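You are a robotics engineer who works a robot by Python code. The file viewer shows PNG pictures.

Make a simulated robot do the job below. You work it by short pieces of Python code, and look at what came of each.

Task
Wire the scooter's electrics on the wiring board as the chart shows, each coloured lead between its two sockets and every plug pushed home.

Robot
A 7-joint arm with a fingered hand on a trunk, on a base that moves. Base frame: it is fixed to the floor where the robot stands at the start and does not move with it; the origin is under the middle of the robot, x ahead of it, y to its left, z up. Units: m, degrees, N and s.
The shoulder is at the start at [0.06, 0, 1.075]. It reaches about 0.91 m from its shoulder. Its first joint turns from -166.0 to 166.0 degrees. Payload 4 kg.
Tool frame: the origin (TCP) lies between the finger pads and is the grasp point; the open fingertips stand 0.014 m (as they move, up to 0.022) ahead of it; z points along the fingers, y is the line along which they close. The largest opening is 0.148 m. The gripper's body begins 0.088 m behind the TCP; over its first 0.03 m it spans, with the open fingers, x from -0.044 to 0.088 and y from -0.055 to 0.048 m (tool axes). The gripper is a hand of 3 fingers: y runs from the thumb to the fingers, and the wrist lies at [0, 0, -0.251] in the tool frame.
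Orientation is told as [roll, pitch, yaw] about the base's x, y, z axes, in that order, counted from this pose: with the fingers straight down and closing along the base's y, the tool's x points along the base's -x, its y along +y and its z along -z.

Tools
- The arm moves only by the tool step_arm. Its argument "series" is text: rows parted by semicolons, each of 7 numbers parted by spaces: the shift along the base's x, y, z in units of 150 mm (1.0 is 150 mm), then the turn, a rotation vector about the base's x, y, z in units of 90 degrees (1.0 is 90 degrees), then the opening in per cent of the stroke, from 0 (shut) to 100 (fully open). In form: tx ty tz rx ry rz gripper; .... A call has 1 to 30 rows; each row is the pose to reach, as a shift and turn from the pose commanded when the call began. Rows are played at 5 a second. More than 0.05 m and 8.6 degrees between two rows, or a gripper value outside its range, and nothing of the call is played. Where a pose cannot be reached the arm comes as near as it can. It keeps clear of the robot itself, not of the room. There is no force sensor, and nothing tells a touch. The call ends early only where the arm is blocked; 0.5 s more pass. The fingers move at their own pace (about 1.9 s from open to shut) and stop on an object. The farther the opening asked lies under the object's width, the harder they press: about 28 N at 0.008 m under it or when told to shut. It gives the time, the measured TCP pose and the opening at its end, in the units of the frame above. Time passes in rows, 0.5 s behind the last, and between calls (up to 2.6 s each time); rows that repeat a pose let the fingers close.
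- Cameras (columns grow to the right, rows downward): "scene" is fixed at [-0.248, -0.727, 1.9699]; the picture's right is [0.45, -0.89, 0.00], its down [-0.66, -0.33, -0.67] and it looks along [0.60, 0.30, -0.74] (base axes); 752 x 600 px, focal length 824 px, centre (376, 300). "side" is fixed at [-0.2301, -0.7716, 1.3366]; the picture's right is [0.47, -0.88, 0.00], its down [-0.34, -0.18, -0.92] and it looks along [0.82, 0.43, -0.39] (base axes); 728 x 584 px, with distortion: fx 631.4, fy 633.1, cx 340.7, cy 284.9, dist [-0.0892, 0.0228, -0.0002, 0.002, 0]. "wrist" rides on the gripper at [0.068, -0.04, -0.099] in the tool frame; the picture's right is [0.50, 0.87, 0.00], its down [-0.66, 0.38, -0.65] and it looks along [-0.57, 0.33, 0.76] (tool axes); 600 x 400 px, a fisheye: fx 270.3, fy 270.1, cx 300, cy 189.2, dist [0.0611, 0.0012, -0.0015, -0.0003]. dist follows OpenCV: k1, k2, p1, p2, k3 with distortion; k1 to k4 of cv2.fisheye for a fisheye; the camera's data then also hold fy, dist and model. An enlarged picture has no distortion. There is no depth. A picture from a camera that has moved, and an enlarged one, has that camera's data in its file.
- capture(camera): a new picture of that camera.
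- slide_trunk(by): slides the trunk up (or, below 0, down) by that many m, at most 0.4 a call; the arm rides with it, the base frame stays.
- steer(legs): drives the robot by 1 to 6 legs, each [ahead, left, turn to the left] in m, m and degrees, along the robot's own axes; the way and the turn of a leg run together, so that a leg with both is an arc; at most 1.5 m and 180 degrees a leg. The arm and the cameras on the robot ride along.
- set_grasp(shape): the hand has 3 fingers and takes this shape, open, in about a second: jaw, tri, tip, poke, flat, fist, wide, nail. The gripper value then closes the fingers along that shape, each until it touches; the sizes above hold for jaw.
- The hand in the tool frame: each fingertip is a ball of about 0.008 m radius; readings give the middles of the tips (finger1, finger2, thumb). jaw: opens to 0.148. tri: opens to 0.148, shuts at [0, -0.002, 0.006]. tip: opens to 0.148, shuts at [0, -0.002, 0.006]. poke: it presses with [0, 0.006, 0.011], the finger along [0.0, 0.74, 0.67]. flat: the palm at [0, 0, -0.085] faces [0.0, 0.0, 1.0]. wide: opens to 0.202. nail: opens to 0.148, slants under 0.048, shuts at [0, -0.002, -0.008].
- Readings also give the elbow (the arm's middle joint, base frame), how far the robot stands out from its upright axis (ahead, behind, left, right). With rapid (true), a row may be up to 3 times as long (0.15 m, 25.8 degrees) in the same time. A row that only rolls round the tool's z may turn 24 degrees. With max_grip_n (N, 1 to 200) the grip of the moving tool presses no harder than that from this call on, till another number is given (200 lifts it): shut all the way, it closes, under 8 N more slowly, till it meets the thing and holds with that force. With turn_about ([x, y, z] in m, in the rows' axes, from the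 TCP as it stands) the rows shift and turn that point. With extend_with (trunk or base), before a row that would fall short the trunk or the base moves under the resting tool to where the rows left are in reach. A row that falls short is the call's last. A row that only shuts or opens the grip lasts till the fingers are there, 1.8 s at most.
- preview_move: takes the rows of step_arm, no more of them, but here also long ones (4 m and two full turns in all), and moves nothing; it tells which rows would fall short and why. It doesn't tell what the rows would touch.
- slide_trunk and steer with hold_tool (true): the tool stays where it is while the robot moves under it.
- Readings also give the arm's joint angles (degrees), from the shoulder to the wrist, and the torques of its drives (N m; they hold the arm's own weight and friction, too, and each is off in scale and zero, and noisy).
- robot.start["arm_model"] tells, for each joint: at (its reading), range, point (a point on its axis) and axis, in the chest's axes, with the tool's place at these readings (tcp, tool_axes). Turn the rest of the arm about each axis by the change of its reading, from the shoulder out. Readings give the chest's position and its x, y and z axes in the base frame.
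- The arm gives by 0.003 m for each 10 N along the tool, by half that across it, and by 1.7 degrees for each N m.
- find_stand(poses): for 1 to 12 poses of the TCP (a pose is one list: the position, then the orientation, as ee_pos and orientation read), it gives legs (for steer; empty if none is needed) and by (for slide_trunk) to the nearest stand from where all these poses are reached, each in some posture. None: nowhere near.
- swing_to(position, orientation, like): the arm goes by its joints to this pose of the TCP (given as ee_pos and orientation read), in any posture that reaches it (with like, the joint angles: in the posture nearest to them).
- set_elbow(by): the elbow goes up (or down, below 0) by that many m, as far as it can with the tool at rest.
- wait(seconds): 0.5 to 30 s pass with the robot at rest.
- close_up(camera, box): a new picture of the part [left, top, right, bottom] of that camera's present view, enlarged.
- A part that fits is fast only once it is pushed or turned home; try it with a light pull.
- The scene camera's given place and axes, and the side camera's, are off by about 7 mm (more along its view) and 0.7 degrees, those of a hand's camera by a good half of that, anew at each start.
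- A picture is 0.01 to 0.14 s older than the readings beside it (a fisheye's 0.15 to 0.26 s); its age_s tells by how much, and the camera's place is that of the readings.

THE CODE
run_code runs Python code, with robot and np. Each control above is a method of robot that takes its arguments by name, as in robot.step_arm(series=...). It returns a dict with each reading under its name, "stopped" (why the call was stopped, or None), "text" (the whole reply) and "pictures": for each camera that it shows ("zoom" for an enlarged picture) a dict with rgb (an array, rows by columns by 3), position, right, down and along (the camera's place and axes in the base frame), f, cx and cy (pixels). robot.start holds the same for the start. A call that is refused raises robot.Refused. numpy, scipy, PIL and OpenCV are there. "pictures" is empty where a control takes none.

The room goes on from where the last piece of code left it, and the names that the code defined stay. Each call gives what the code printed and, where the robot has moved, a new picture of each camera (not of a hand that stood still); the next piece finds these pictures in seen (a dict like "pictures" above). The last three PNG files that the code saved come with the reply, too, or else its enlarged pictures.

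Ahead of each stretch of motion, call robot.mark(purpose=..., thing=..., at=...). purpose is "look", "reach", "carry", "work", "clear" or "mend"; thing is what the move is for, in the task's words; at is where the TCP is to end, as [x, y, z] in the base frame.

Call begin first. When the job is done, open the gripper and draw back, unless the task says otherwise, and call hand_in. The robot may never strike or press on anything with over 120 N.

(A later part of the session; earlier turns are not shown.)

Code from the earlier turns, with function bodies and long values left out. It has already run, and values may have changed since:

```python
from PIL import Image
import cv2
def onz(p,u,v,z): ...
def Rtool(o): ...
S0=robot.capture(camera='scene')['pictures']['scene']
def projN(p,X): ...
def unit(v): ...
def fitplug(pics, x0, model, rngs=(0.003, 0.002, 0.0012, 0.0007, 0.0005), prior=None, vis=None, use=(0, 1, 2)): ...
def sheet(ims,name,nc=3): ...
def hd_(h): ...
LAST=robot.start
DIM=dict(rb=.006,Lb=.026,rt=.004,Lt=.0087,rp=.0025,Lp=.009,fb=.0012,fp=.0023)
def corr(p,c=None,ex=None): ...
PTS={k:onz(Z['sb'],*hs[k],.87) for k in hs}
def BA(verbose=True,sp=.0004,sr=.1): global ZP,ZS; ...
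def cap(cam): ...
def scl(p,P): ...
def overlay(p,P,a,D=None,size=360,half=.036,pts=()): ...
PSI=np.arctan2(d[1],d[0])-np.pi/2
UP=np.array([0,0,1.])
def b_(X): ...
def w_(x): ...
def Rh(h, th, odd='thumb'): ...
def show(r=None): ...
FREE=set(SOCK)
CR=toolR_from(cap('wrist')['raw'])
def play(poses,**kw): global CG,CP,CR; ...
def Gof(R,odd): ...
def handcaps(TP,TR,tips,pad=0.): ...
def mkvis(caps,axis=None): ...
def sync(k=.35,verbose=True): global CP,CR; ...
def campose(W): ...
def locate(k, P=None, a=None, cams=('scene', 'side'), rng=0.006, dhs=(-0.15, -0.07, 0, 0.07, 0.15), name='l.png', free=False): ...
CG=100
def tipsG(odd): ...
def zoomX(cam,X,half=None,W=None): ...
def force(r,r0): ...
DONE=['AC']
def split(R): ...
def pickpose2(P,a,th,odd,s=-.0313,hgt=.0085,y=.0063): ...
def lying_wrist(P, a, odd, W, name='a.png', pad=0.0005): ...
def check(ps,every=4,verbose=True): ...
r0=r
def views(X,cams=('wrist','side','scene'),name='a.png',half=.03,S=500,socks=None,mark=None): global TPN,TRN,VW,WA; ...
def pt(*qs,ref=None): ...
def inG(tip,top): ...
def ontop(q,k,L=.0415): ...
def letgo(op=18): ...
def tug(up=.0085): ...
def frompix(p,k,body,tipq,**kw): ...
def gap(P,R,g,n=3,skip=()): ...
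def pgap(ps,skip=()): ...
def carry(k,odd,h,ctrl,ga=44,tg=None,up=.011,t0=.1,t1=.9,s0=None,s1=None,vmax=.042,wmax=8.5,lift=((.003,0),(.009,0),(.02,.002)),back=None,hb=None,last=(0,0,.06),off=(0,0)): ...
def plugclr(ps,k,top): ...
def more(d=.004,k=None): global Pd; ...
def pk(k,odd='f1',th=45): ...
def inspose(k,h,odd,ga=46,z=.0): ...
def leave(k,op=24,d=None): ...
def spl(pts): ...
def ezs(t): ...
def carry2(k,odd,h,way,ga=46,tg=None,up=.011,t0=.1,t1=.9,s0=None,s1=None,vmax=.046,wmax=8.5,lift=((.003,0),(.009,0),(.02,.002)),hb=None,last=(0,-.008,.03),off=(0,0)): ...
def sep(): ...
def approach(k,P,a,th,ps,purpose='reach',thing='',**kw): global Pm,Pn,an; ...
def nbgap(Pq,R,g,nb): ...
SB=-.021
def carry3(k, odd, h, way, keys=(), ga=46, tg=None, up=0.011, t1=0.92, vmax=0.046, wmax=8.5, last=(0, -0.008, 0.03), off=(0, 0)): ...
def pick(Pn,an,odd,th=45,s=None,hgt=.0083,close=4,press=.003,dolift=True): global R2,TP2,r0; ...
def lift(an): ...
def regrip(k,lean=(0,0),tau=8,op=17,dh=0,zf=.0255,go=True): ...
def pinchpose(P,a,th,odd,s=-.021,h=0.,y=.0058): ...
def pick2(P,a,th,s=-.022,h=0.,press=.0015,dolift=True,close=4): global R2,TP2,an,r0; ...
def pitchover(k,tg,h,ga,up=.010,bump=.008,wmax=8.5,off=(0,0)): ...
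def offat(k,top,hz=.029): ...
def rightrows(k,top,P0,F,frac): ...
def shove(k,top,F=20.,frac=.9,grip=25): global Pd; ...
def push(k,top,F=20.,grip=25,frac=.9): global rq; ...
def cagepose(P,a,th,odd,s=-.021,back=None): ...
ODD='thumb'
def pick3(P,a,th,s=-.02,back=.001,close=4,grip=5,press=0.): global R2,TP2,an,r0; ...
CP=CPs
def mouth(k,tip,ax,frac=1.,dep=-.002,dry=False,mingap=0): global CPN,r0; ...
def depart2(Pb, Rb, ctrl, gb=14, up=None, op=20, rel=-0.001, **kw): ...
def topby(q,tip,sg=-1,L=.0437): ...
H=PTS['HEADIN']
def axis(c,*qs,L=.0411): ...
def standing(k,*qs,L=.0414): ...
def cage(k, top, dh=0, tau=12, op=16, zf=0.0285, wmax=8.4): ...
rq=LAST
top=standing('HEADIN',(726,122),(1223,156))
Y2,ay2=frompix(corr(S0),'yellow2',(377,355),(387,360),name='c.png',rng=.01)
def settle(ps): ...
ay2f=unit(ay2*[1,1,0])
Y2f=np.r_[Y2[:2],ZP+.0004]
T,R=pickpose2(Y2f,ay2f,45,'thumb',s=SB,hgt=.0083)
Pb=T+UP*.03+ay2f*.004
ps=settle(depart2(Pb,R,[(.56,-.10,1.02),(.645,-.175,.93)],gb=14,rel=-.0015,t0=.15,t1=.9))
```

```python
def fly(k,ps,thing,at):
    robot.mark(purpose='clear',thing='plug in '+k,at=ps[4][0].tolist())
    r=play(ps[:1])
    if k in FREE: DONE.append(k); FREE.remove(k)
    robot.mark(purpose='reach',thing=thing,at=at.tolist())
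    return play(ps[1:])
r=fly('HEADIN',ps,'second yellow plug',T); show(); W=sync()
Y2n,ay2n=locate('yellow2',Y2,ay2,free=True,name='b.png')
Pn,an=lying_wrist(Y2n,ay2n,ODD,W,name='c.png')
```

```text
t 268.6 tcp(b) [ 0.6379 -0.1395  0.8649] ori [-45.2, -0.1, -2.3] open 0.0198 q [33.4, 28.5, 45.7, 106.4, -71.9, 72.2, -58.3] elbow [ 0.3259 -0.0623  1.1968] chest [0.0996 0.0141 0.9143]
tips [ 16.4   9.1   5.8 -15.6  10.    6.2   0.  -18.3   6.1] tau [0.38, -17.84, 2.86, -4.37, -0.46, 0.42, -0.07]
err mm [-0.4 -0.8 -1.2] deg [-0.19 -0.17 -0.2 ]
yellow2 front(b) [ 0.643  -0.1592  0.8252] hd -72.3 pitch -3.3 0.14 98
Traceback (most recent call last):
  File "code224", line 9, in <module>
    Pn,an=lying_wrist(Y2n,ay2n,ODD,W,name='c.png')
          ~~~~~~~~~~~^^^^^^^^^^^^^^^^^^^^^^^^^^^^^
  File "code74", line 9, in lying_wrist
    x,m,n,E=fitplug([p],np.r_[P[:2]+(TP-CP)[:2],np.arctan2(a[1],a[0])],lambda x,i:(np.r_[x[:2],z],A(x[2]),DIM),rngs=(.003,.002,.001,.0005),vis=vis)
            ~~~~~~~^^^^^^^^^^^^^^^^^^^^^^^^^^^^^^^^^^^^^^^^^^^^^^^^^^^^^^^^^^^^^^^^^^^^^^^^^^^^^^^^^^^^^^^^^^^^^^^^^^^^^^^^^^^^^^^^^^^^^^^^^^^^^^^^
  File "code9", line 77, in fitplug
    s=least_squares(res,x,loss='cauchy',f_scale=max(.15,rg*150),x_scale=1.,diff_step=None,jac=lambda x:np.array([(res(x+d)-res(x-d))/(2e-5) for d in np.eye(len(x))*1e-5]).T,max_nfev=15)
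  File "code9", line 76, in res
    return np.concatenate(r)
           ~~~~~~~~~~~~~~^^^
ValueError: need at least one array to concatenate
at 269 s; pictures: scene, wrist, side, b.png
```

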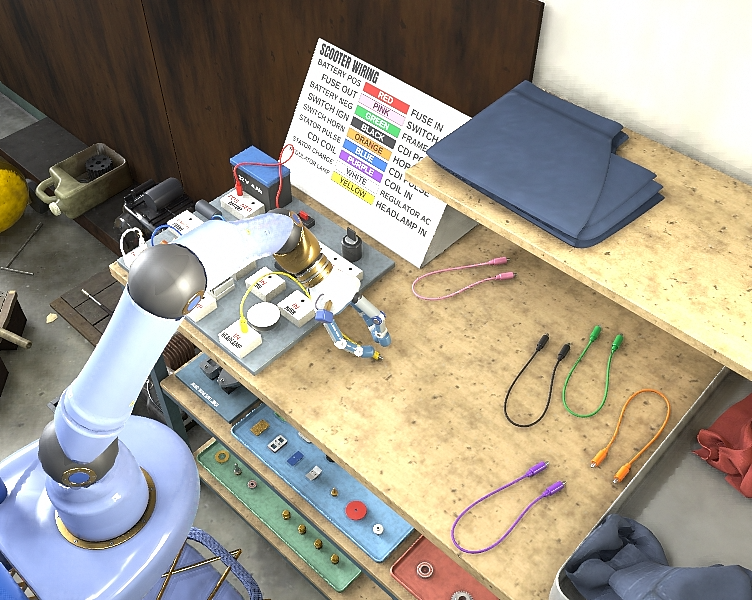

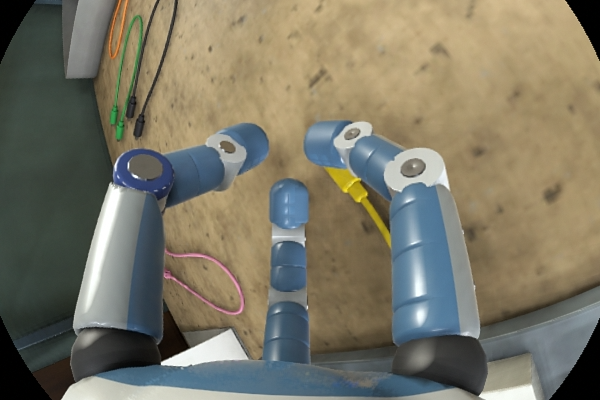

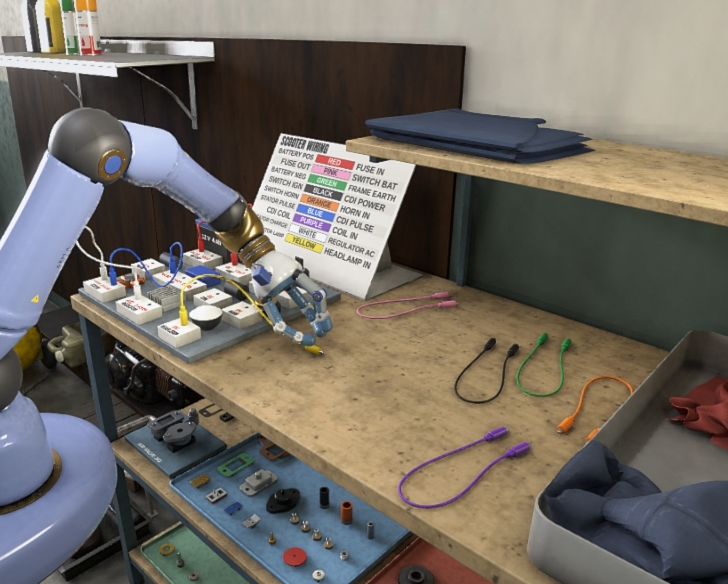

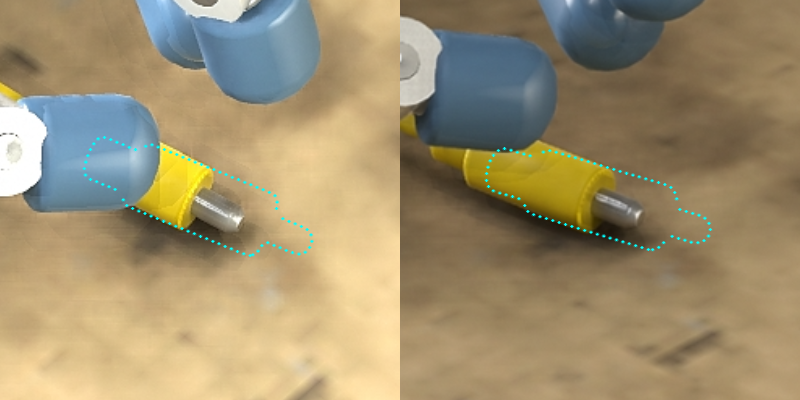

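```python
def refit(P,a,cams=('scene','side'),W=None,name='b.png',rngs=(.002,.001,.0006,.0005)):
    pics=[zoomX(c,P-a*.013) for c in cams]; vis=mkvis(handcaps(CP,CR,LAST['fingertips'],.001))
    mdl=lambda x,i:(x[:3],hd_(x[3])*np.cos(x[4])+UP*np.sin(x[4]),DIM); x0=np.r_[P,np.arctan2(a[1],a[0]),np.arcsin(a[2])]
    x,m,n,E=fitplug(pics,x0,mdl,rngs=rngs,vis=vis); P,a,_=mdl(x,0)
    print('front(b)',b_(P),'hd',round(np.degrees(np.arctan2(a[1],a[0])-PSI),1),'pitch',round(np.degrees(np.arcsin(a[2])),1),round(m,2),n)
    pw=zoomX('wrist',P-a*.016,half=70,W=cap('wrist'))
    sheet([overlay(p,P,a,size=500,half=.032) for p in pics+[pw]],name,3); return P,a
Y2m,ay2m=refit(Y2n-ay2n*.0115,ay2)
```

```text
front(b) [ 0.6385 -0.1467  0.826 ] hd -78.7 pitch -4.8 0.14 146
at 269 s; pictures: b.png
```

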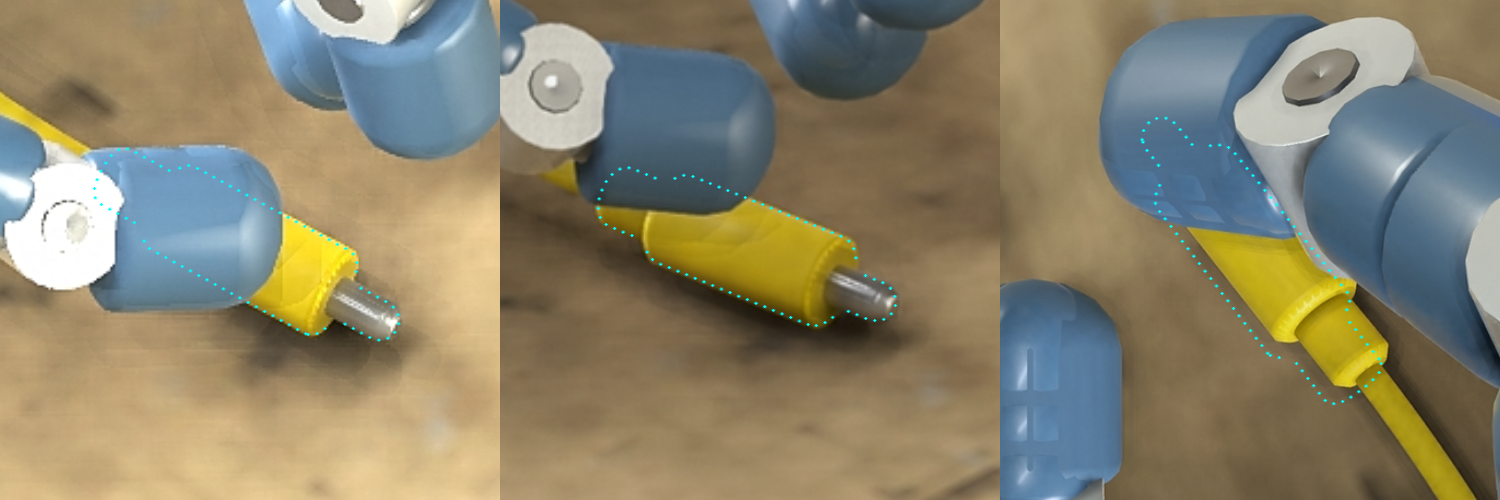

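```python
def wristshift(P,a,name='c.png',rng=.004):
    W=cap('wrist'); TP,TR=campose(W); p=zoomX('wrist',P-a*.016,half=70,W=W); vis=mkvis(handcaps(TP,TR,LAST['fingertips'],.0003),a); n_=unit(np.cross(UP,a))
    best=None
    for s0 in (-.002,0,.002):
        try: x,m,n,E=fitplug([p],np.array([s0,0.]),lambda x,i:(P+n_*x[0]+a*x[1],a,DIM),rngs=(.002,.001,.0006),vis=vis)
        except Exception as e: continue
        if best is None or n/(m+.1)>best[2]/(best[1]+.1): best=(x,m,n)
    x,m,n=best; Q=P+n_*x[0]+a*x[1]; d=Q-(TP-CP)-P
    print('wrist: left',round(x[0]*1000,1),'along',round(x[1]*1000,1),round(m,2),n,'hand off',np.round(b_(TP-CP)*1000,1),'=> shift',np.round(b_(d)*1000,1),'left',round(d@n_*1000,1))
    Image.fromarray(overlay(p,Q,a,size=500,half=.035)).save(name); return d
d=wristshift(Y2m,ay2m)
```

```text
Traceback (most recent call last):
  File "code226", line 11, in <module>
    d=wristshift(Y2m,ay2m)
  File "code226", line 8, in wristshift
    x,m,n=best; Q=P+n_*x[0]+a*x[1]; d=Q-(TP-CP)-P
    ^^^^^
TypeError: cannot unpack non-iterable NoneType object
at 269 s; pictures: 1161_zoom.png
```

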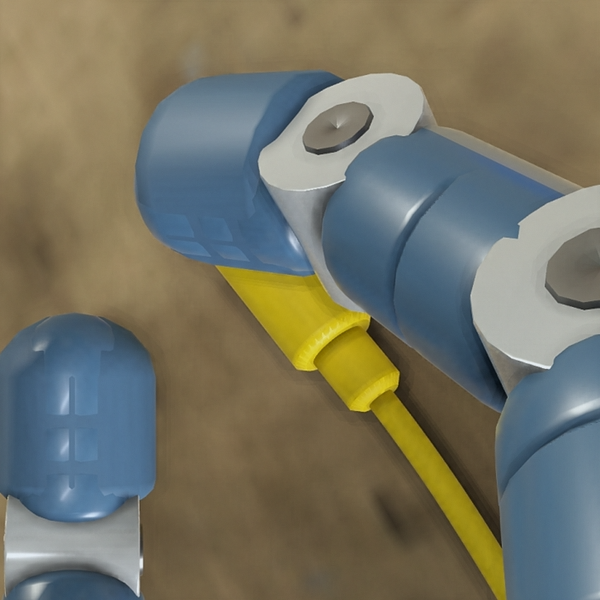

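```python
W=cap('wrist'); TP,TR=campose(W); p=zoomX('wrist',Y2m-ay2m*.016,half=70,W=W)
B=Y2m-ay2m*.0347; print(projN(p,B)); X=onz(p,378,392,B[2]+(TP-CP)[2]); d=X-(TP-CP)-B; print(b_(TP-CP)*1000,b_(d)*1000, d@unit(np.cross(UP,ay2m))*1000)
# where the fixed cameras see the finger tips
TPm=np.array(LAST['ee_pos']); Rm=Rtool(LAST['orientation']); tips=[CP+CR@np.array(t) for t in LAST['fingertips']]
ims=[]
for c in ('side','scene'):
    q=zoomX(c,CP); im=q['rgb'].copy()
    for t in tips:
        uv=projN(q,t)[0]; cv2.circle(im,tuple(np.round(uv).astype(int)),int(.008*scl(q,t)),(255,0,255),1)
    ims.append(cv2.resize(im,(750,600)))
sheet(ims,'a.png',2)
```

```text
[[371.7785 411.9615]]
[-1.1013 -1.0715 -0.6226] [-0.7899 -0.7499  0.    ] -0.9212744281658575
at 269 s; pictures: a.png
```

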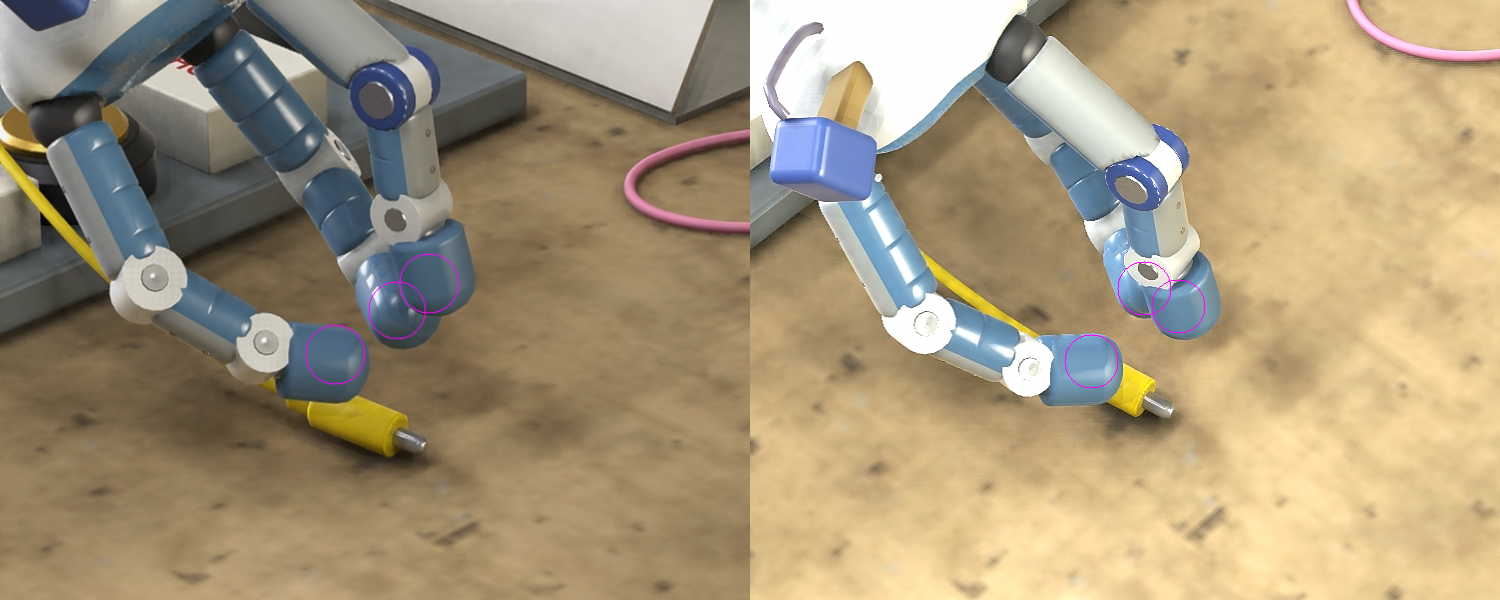

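```python
an=unit(ay2m*[1,1,0]); Pm=np.r_[Y2m[:2],ZP+.0003]+d*.7
pick(Pm,an,ODD,th=44,press=.0025)
```

```text
tcp-cmd [1.  1.8 0.9] F [ 0.3 -0.2  3.3] tips [[12.0, 3.3, 4.9], [-11.9, 2.7, 5.1], [0.6, -11.8, 4.2]] open 0.0139 sep 23.9
lifted: tips [[11.4, 5.4, 4.7], [-11.9, 5.6, 4.6], [-0.2, -9.7, 3.7]] open 0.0145 sep 23.3
at 272 s; pictures: scene, wrist, side, b.png, a.png
```

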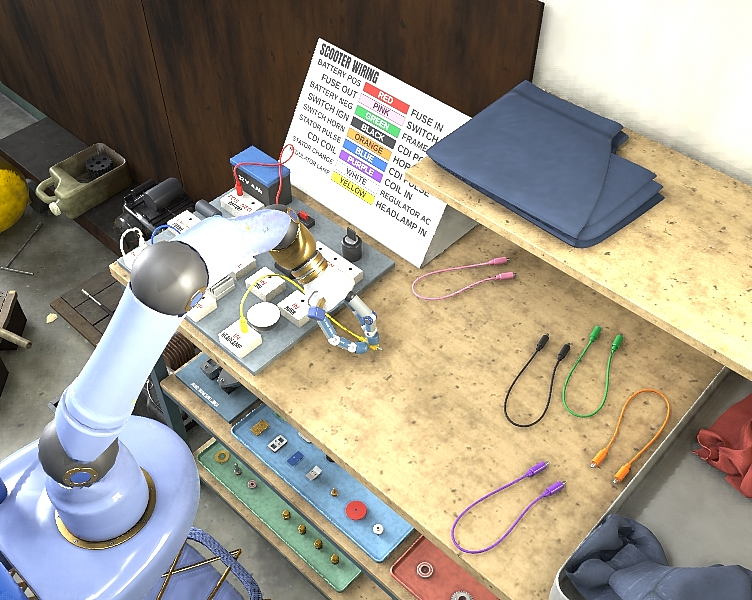

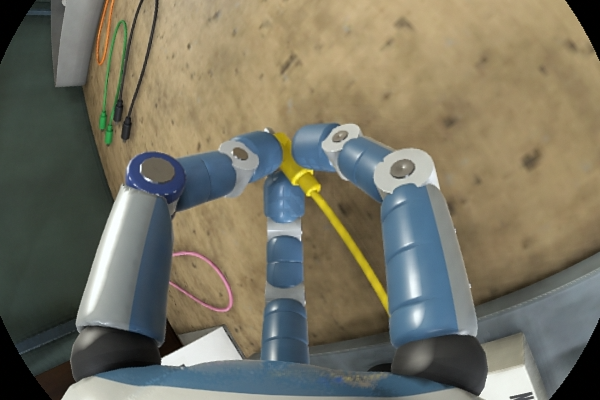

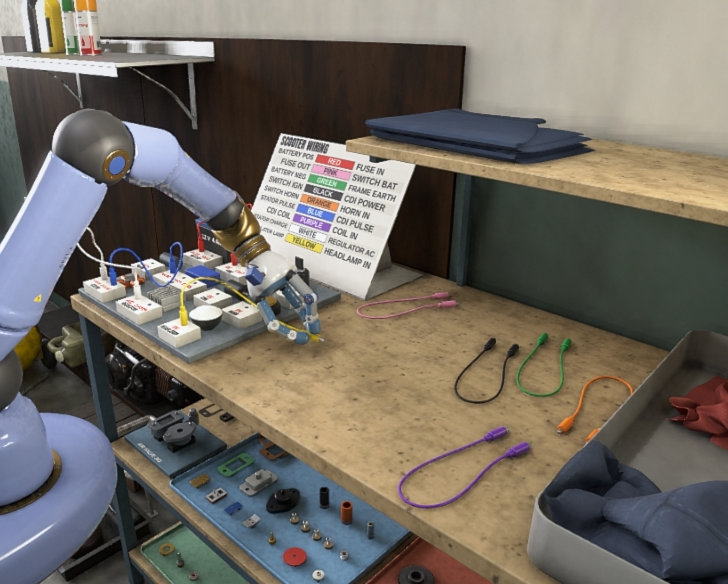

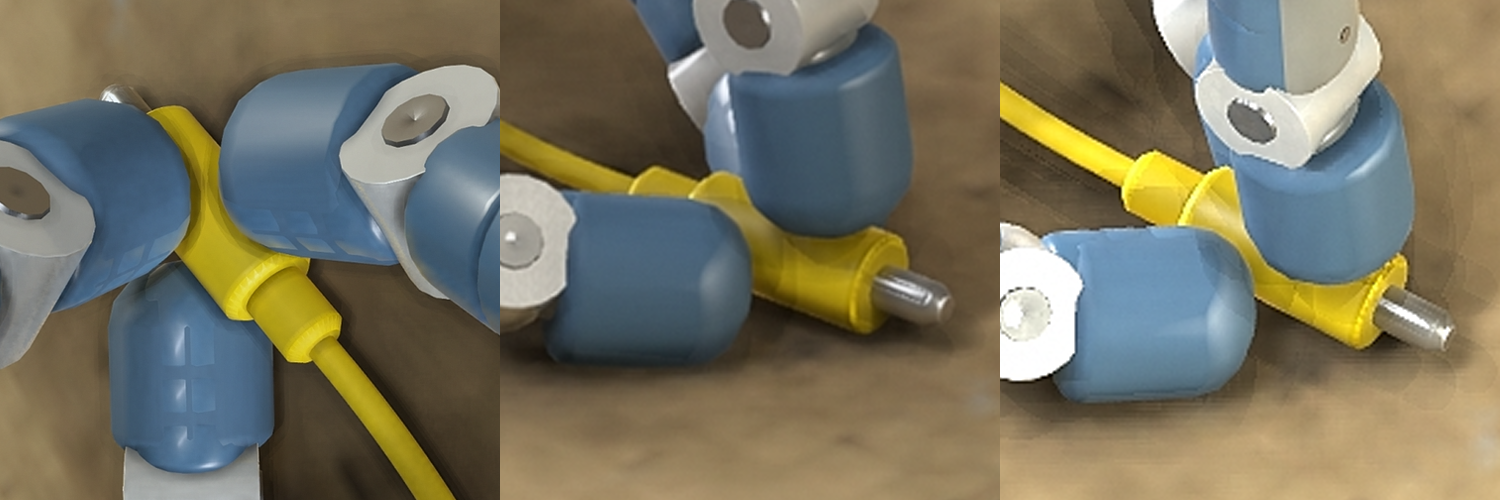

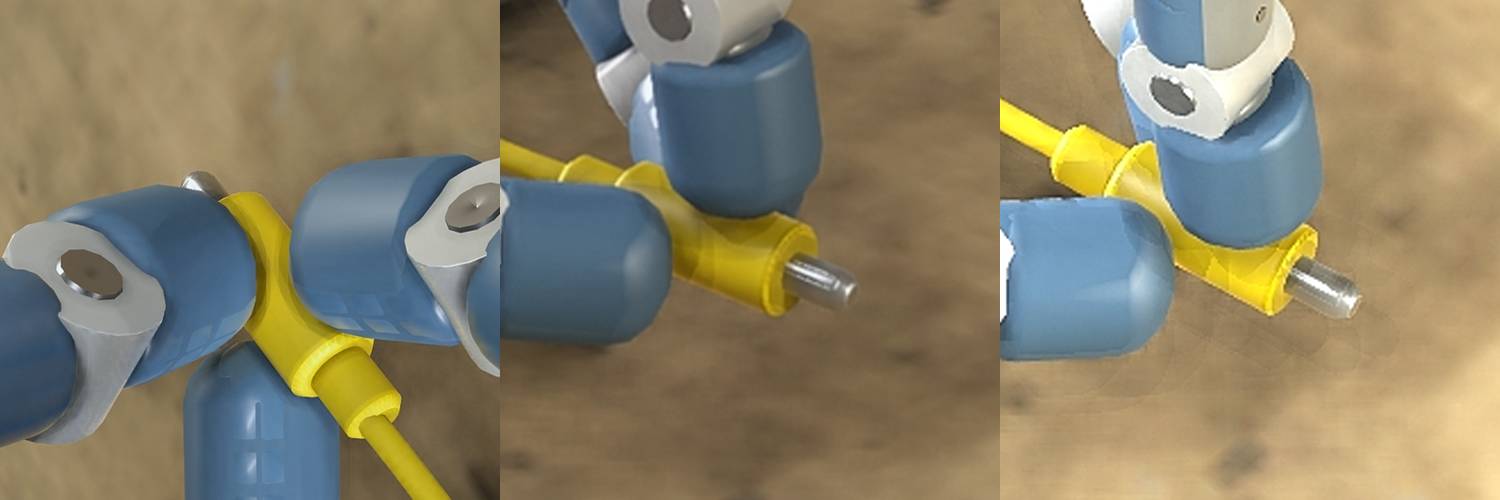

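```python
tip=pt((851,293),(1354,306)); top=topby((376,420),tip); tg,al=inG(tip,top)
for h in (-30,-40,-50,-60):
    R=Rh(h,-42,'thumb'); T=PTS['LAMP']-UP*.003-Gof(R,'thumb')@tg; print(h,gap(T,R,4,n=4),gap(T,R,16,n=3))
ps=settle(carry3('LAMP','thumb',-38,[(.622,-.085,.90),(.595,.02,.945),(.55,.11,.945)],keys=[(.5,-70,-22)],ga=41,tg=tg,last=(.009,-.010,.022),up=.008)); check(ps); pgap(ps)
```

```text
point [ 639.9 -152.8  849.2] miss [0. 0.]
tip in hand [  0.1 -13.6  28.3] alpha 39.2 beta -0.1 len 43.7
-30 [('bREG', 7), ('fins', 8), ('plugAC', 10), ('bCOIL', 22)] [('fins', 2), ('bREG', 3), ('plugAC', 6)]
-40 [('bREG', 7), ('fins', 9), ('plugAC', 14), ('bCOIL', 26)] [('bREG', 2), ('fins', 3), ('plugAC', 10)]
-50 [('bREG', 7), ('fins', 11), ('plugAC', 18), ('lamp', 23)] [('bREG', 1), ('fins', 6), ('plugAC', 15)]
-60 [('bREG', 7), ('fins', 13), ('lamp', 18), ('plugAC', 21)] [('bREG', 1), ('fins', 9), ('lamp', 12)]
   3 [ 45  27  56  94 -41  75 -82] [ 0.623 -0.087  0.898] 0.106
   7 [ 52  33  65  83 -20  85 -94] [ 0.609 -0.028  0.931] 0.076
   11 [ 54  35  71  84 -10  86 -97] [0.589 0.036 0.948] 0.081
   15 [  46   42   74   82   -8   94 -103] [0.558 0.098 0.948] 0.085
   19 [  41   48   75   86   -7   94 -108] [0.522 0.144 0.923] 0.121
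   23 [  41   48   75   92   -7   88 -107] [0.51  0.157 0.896] 0.143
   24 [  41   48   75   92   -7   88 -107] [0.51  0.157 0.896] 0.143
rows 25 ik err 0.0001 shelf gap 0.074 joint margin 19 lowest [29, 38, 50, 62, 72, 81, 88, 94, 98, 103, 106, 109, 111, 111, 110, 108, 104, 98, 90, 82, 73, 66, 59, 55, 55]
least gap ('plugAC', 17) at row 23 of 25 [55, 60, 65, 66, 64, 62, 60, 62, 64, 66, 66, 65, 65, 66, 65, 64, 64, 61, 57, 45, 34, 26, 20, 17, 17]
at 272 s; pictures: none, as the robot has not moved
```

```python
H=PTS['LAMP']; robot.mark(purpose='carry',thing='second yellow plug to REGULATOR LAMP',at=ps[-1][0].tolist())
r=play(ps); print(sep(),tipsG(ODD)); show()
views(H+UP*.024,half=.034,socks=['LAMP'],mark=H)
```

```text
23.301072936669676 [[11.4, 5.4, 4.7], [-11.9, 5.6, 4.6], [-0.3, -10.3, 2.9]]
t 276.7 tcp(b) [0.5114 0.1576 0.8971] ori [41.0, -0.1, 35.9] open 0.0145 q [41.8, 49.2, 76.1, 92.0, -8.5, 88.3, -106.4] elbow [ 0.3784 -0.1343  1.1296] chest [0.0995 0.0142 0.9143]
tips [ 11.4   5.4   4.7 -11.9   5.6   4.6  -0.3 -10.3   2.9] tau [0.15, -18.77, 6.6, -3.41, 0.68, 0.24, -0.03]
LAMP 0.2 ok;
at 277 s; pictures: scene, wrist, side, a.png
```

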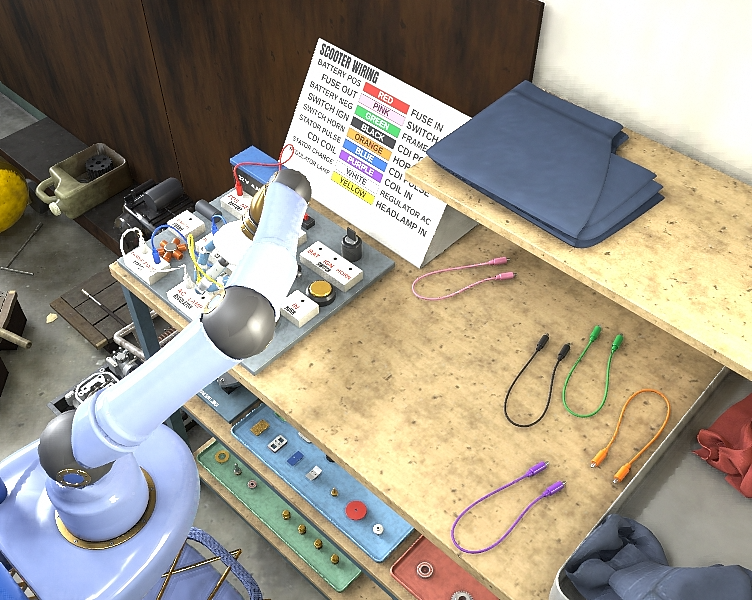

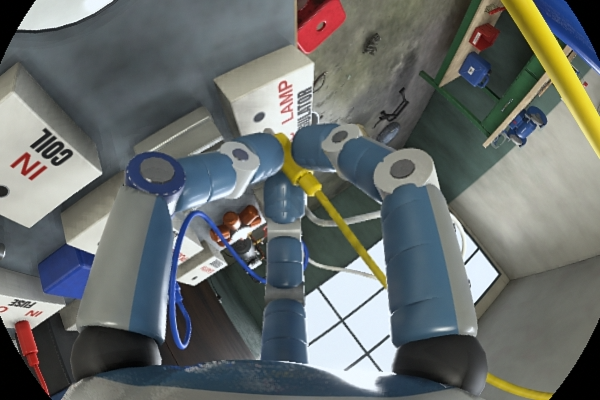

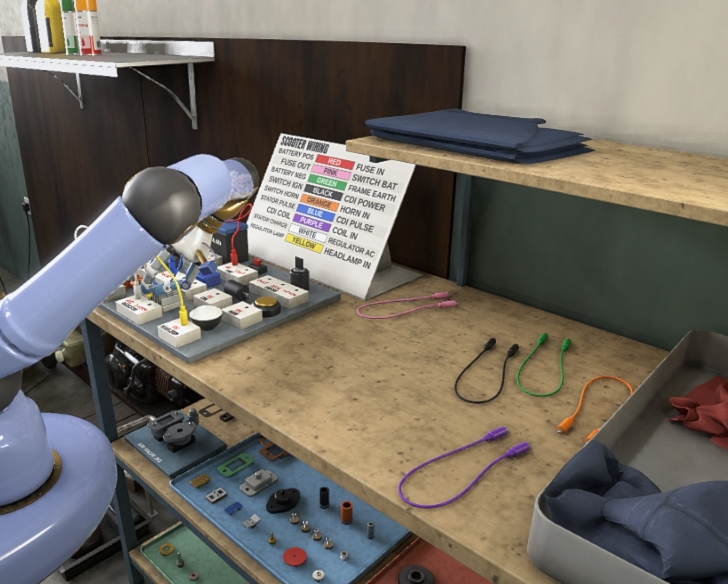

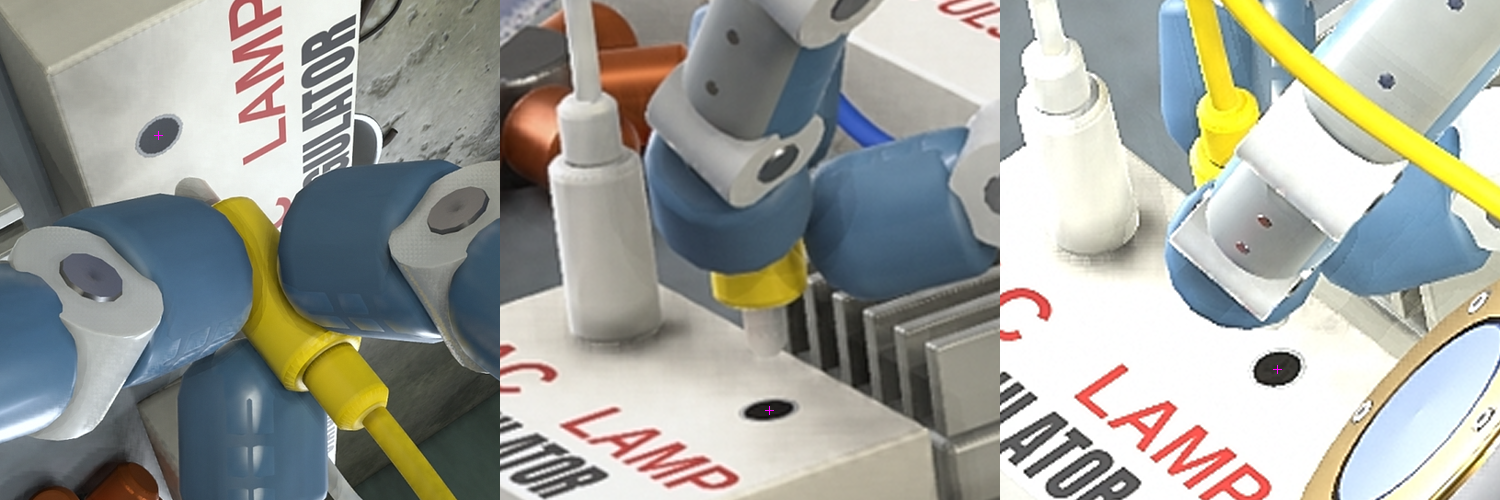

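```python
c=pt((193,195),(764,340),ref=H); tip,ax,top=axis(c,(366,411),(1227,109)); mouth('LAMP',tip,ax,1.,dry=True)
```

```text
point [ 1.1  1.6 10.1] miss [0.5 0.5]
lean [ 0.1 -2.6] res 1.0 tip [1.  1.7 7.5]
tip in hand [ -1.5 -13.6  30.5] alpha 39.2 beta -1.8 len 44.4
[('bREG', 11), ('plugAC', 13), ('fins', 13)] tilt 39
not moved
at 277 s; pictures: none, as the robot has not moved
```

```python
f=mouth('LAMP',tip,ax,1.,dep=-.004)
views(H+UP*.020,half=.03,mark=H)
```

```text
[('bREG', 9), ('fins', 11), ('plugAC', 12)] tilt 39
F [-0.3  0.8  2.6] tips [[11.4, 5.4, 4.7], [-11.9, 5.6, 4.6], [-0.3, -10.3, 2.9]] lag [-1.6  0.2 -0.6]
at 278 s; pictures: scene, wrist, side, a.png
```

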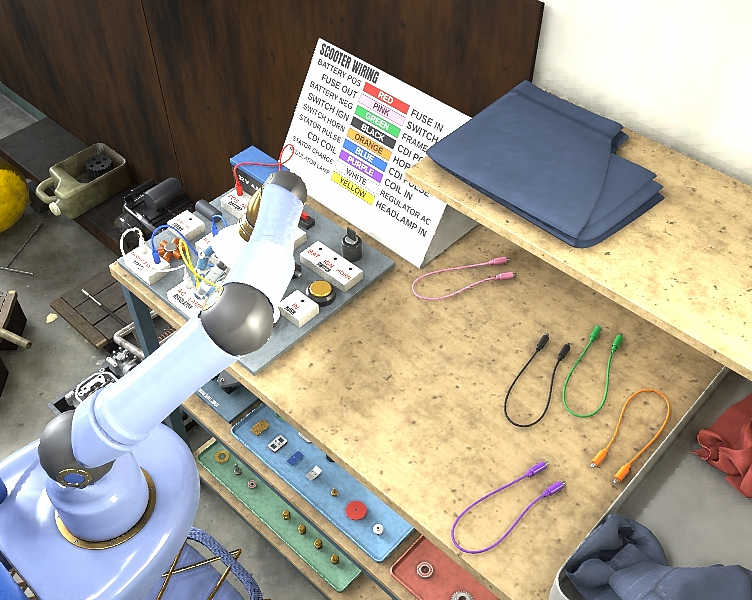

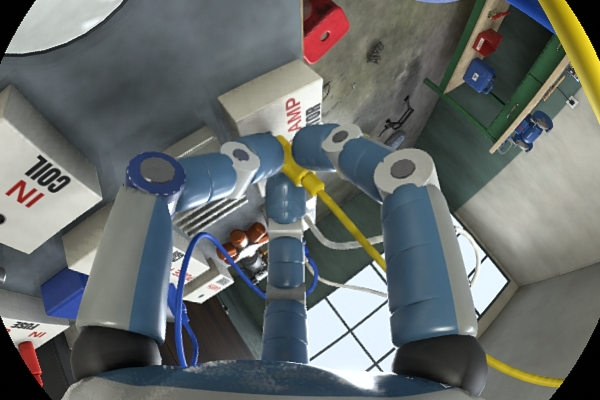

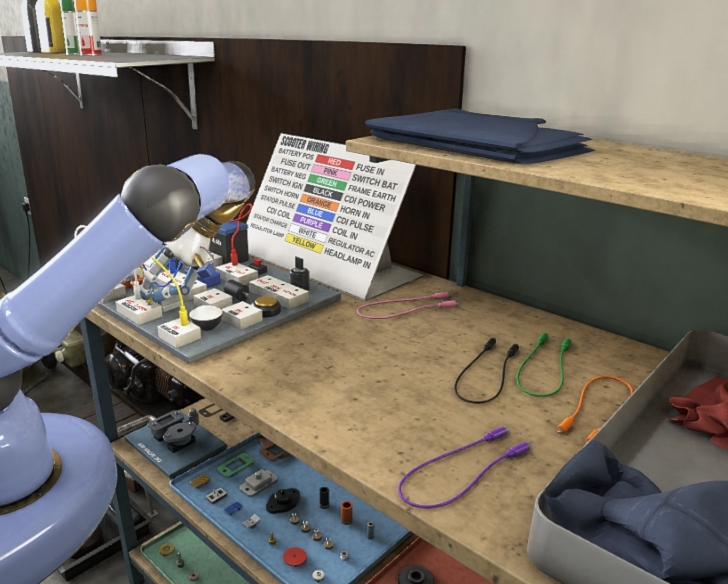

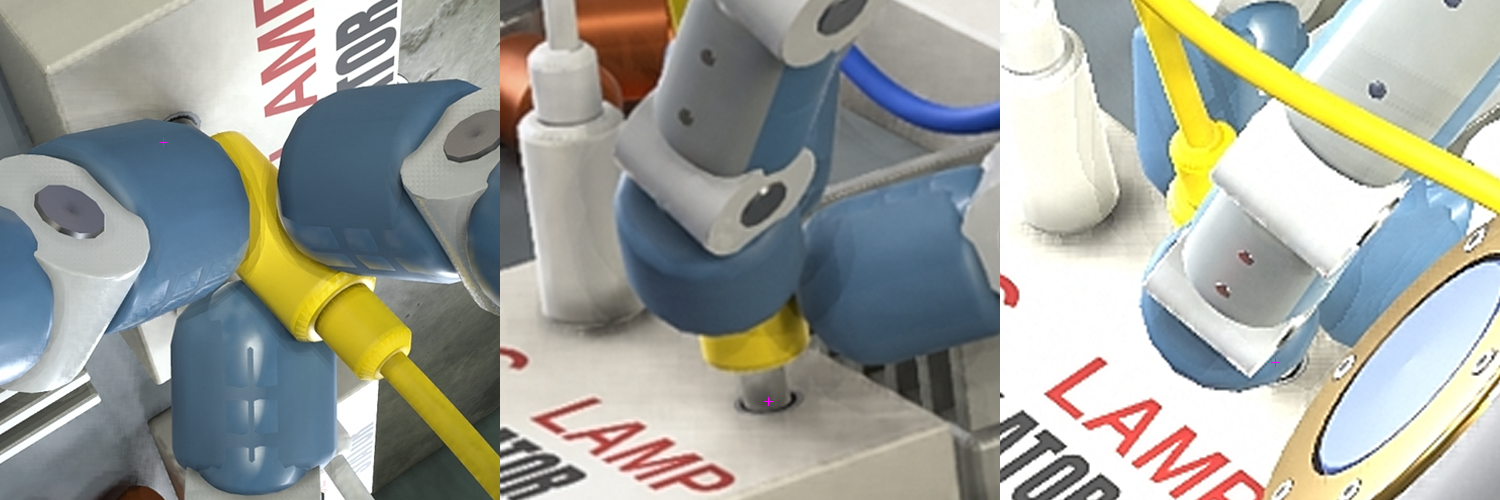

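```python
top=standing('LAMP',(385-17,356+8),(1201,143)); top2=ontop((1201,143),'LAMP',L=.0412); inG(H-unit(top2-H)*.0026,top2)
```

```text
top [-2.7  0.5 40.7] lean [-3.8  0.7] res 0.6
top [-3.1  0.2 41.1] lean [-4.3  0.2]
tip in hand [ -4.4 -14.3  27.6] alpha 43.2 beta -4.5 len 43.8
at 278 s; pictures: none, as the robot has not moved
```

```python
r=play([(CP+w_([.0015,0,-.0008]),CR,CG)]); f=force(r,r0); print(f,sep())
if 2.3<f[2]<5.5 and sep()>21:
    robot.mark(purpose='reach',thing='yellow plug in REGULATOR LAMP, three-finger grip for the push',at=(H+UP*.0235).tolist())
    letgo(15)
views(H+UP*.022,half=.034,socks=['LAMP'],mark=H)
```

```text
[-0.5  0.3  3.1] 23.301072936669676
open 0.0224 [[16.4, 9.7, 6.1], [-17.7, 10.2, 5.4], [0.2, -18.5, 5.8]]
LAMP 1.0 NO;
at 280 s; pictures: scene, wrist, side, a.png
```

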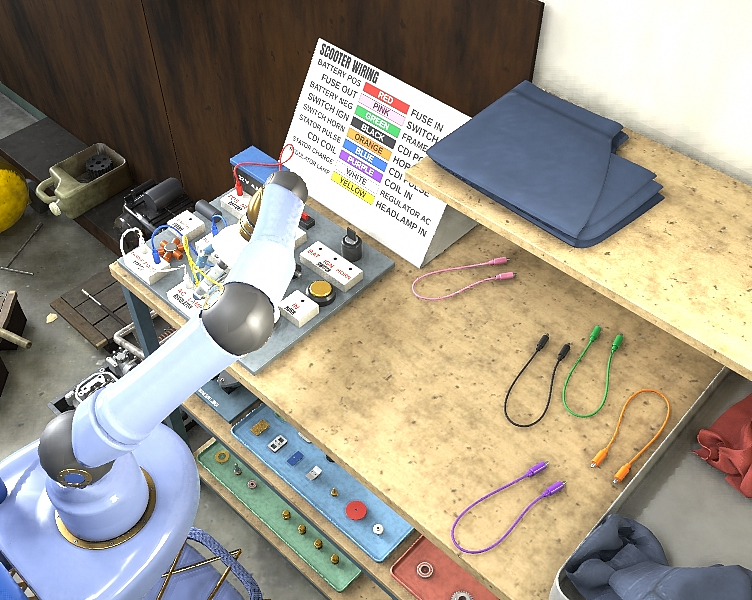

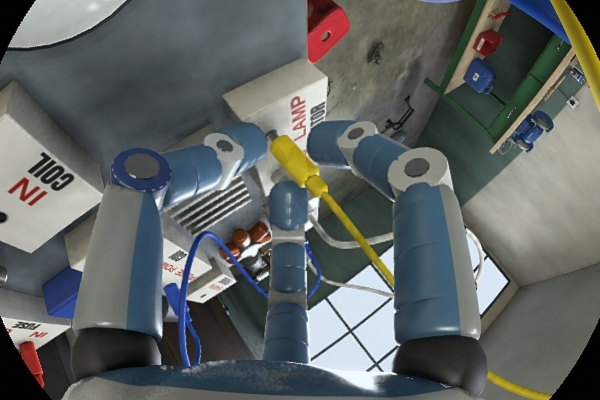

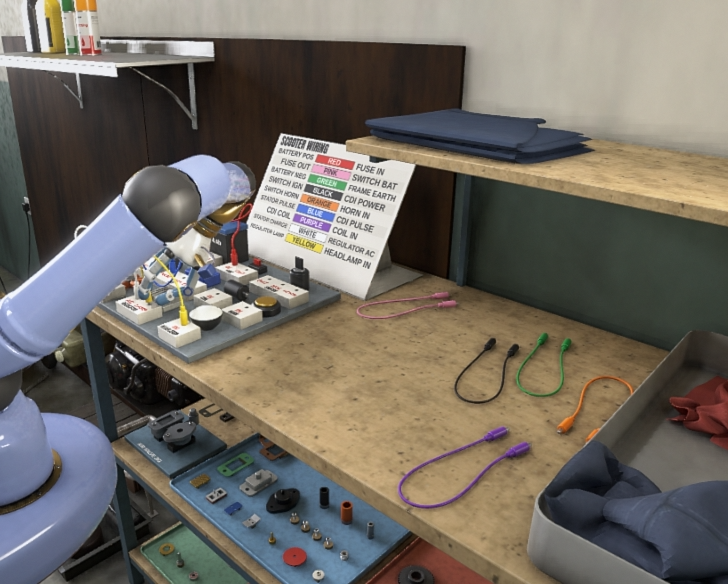

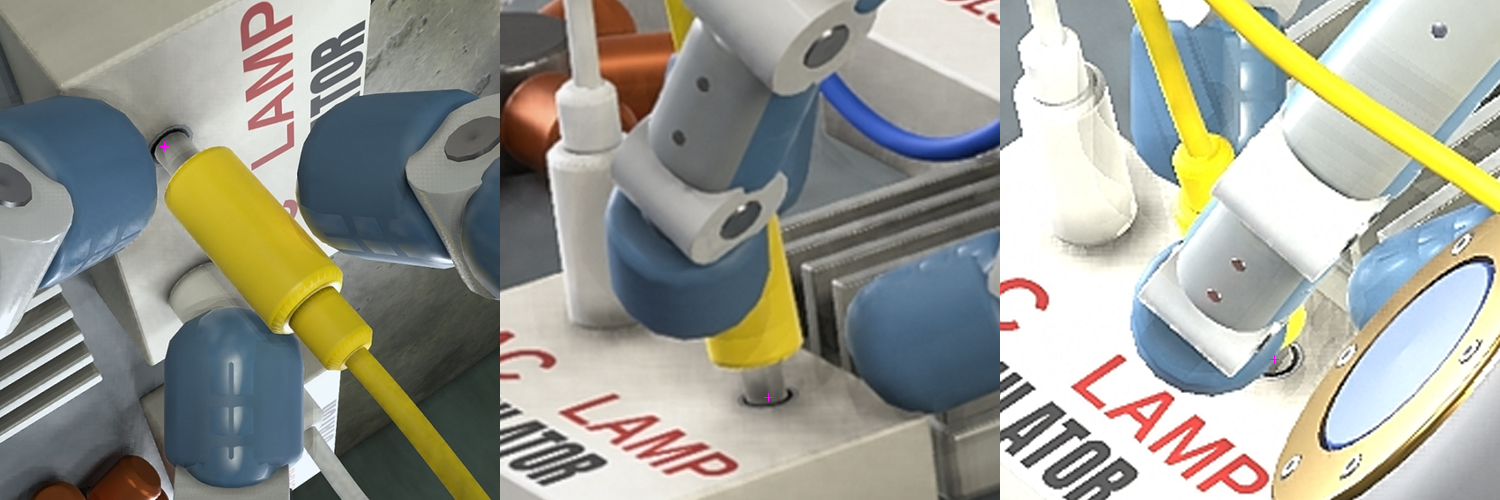

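```python
top=standing('LAMP',(346,352),(1198,157))
ps=cage('LAMP',top,dh=0,tau=24,op=15,zf=.0275); check(ps,verbose=False); print(np.degrees(np.linalg.norm(split(ps[-1][1])[0])),b_(ps[-1][0]-CP)*1000)
```

```text
top [-2.6  3.1 40.8] lean [-3.6  4.4] res 0.6
to plug [[2.9, 2.4, 6.0], [3.3, 3.0, 5.1], [4.1, 4.0, 4.0], [4.7, 4.9, 3.2]]
least gap ('plugAC', -3) at row 3 of 4 [4, 3, -1, -3]
rows 4 ik err 0.0 shelf gap 0.165 joint margin 29 lowest [40, 43, 47, 49]
18.600785248365494 [-7.1477  6.3993  6.2819]
at 280 s; pictures: none, as the robot has not moved
```

```python
for dh,tau in ((-15,26),(-25,26),(-25,30)):
    ps=cage('LAMP',top,dh=dh,tau=tau,op=14,zf=.0275); print(np.degrees(np.linalg.norm(split(ps[-1][1])[0])), gap(ps[-1][0]-UP*.008,ps[-1][1],0))
```

```text
to plug [[2.2, 1.8, 5.3], [2.2, 2.6, 4.3], [2.7, 3.7, 3.2], [3.5, 4.3, 2.5]]
least gap ('plugAC', 3) at row 2 of 4 [4, 4, 3, 3]
20.595046893828375 [('plugAC', 3), ('bREG', 7), ('fins', 15)]
to plug [[2.2, 1.6, 5.6], [2.0, 2.1, 5.0], [1.9, 2.9, 4.4], [2.1, 3.6, 3.7], [2.6, 4.2, 3.1], [3.2, 4.4, 2.7]]
least gap ('bREG', 3) at row 0 of 6 [3, 5, 5, 5, 6, 7]
20.595046893828375 [('bREG', 7), ('plugAC', 8), ('fins', 16)]
to plug [[2.2, 1.6, 5.5], [2.0, 2.1, 4.8], [1.8, 2.8, 4.0], [1.9, 3.6, 3.2], [2.3, 4.2, 2.6], [2.8, 4.4, 2.3]]
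least gap ('bREG', 3) at row 0 of 6 [3, 5, 6, 6, 7, 8]
24.586256476272276 [('bREG', 7), ('plugAC', 9), ('fins', 16)]
at 280 s; pictures: none, as the robot has not moved
```

```python
def grab(k,ps,thing):
    global rq
    r=play(ps); rq=LAST
    robot.mark(purpose='work',thing='push '+thing+' home',at=(CP-UP*.007).tolist())
    r=play([(CP.copy(),CR,0)],max_grip_n=25); t=np.array(tipsG(ODD)); print(t.tolist(),np.linalg.norm(t[:,:2],axis=1))
    views(PTS[k]+UP*.022,half=.034,mark=PTS[k])
ps=cage('LAMP',top,dh=-20,tau=26,op=14.5,zf=.0275); grab('LAMP',ps,'yellow plug in REGULATOR LAMP')
```

```text
to plug [[2.5, 2.0, 5.8], [2.4, 2.6, 5.1], [2.5, 3.6, 4.2], [3.1, 4.4, 3.4], [3.7, 4.7, 2.9]]
least gap ('bREG', 4) at row 0 of 5 [4, 5, 4, 4, 5]
[[8.8, 5.8, 6.6], [-11.6, 6.2, 5.2], [0.5, -11.5, 5.1]] [10.5394 13.1529 11.5109]
at 283 s; pictures: scene, wrist, side, a.png
```

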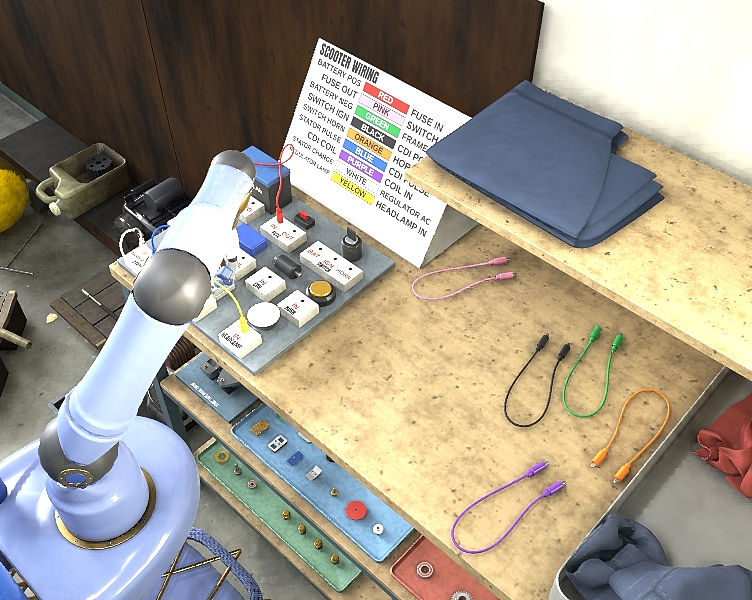

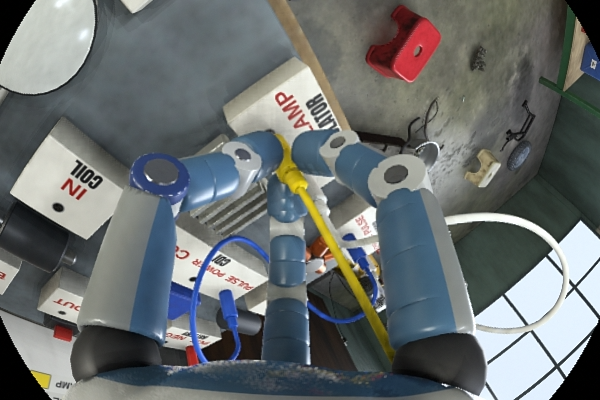

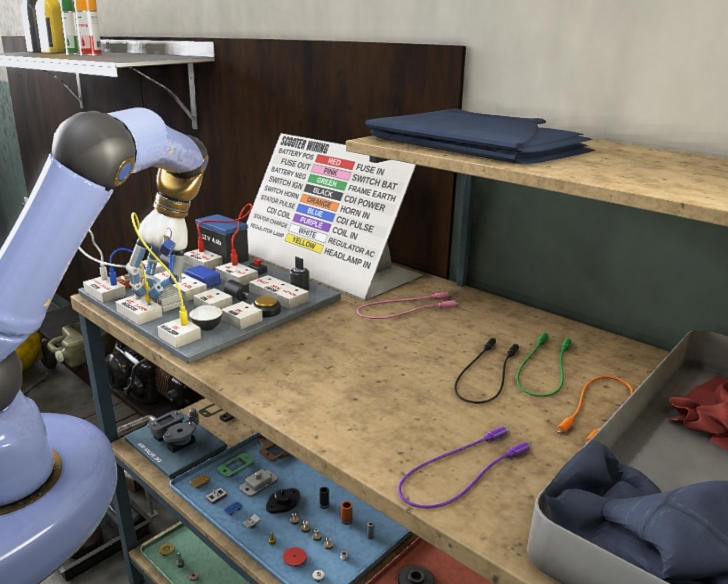

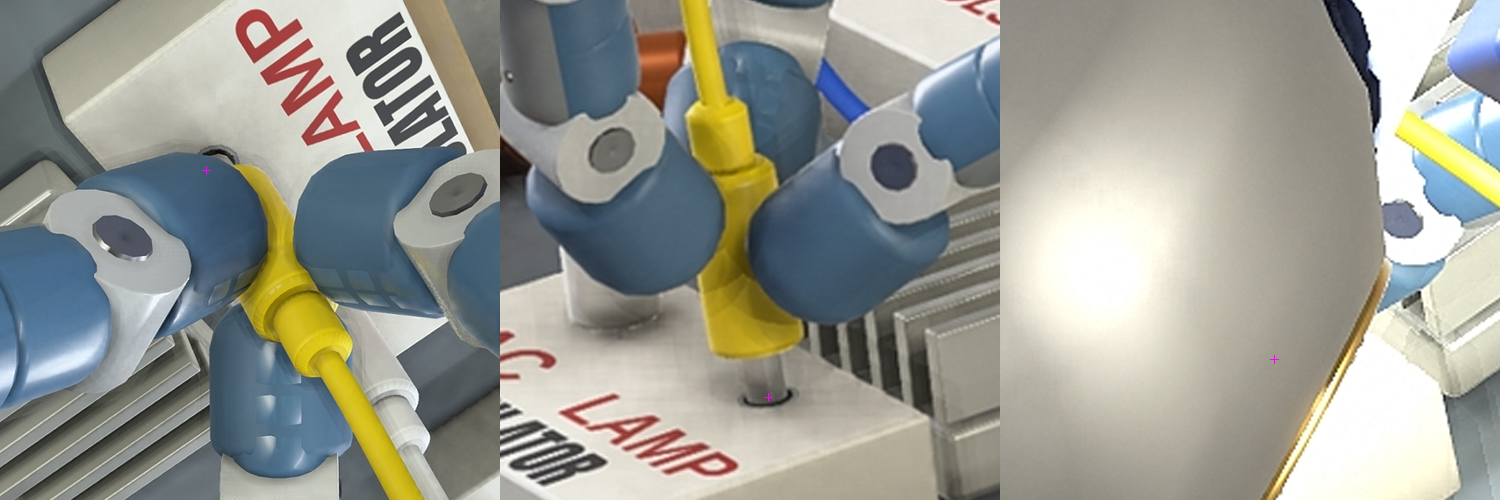

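```python
top=standing('LAMP',(315,362),(716,110),L=.0426)
r=shove('LAMP',top,F=25)
```

```text
top [ 0.2  4.8 41.6] lean [0.3 6.5] res 0.7
lean [0.3 6.5] depth 1.8
[('bREG', 5), ('plugAC', 9), ('fins', 14)]
push F [ 0.8 -3.4 16. ] gone down 10.0 lag [ 2.  -1.4  7.3] tips [[9.2, 7.6, 4.8], [-9.9, 7.7, 5.1], [0.0, -8.5, 3.8]]
at 284 s; pictures: scene, wrist, side, b.png
```

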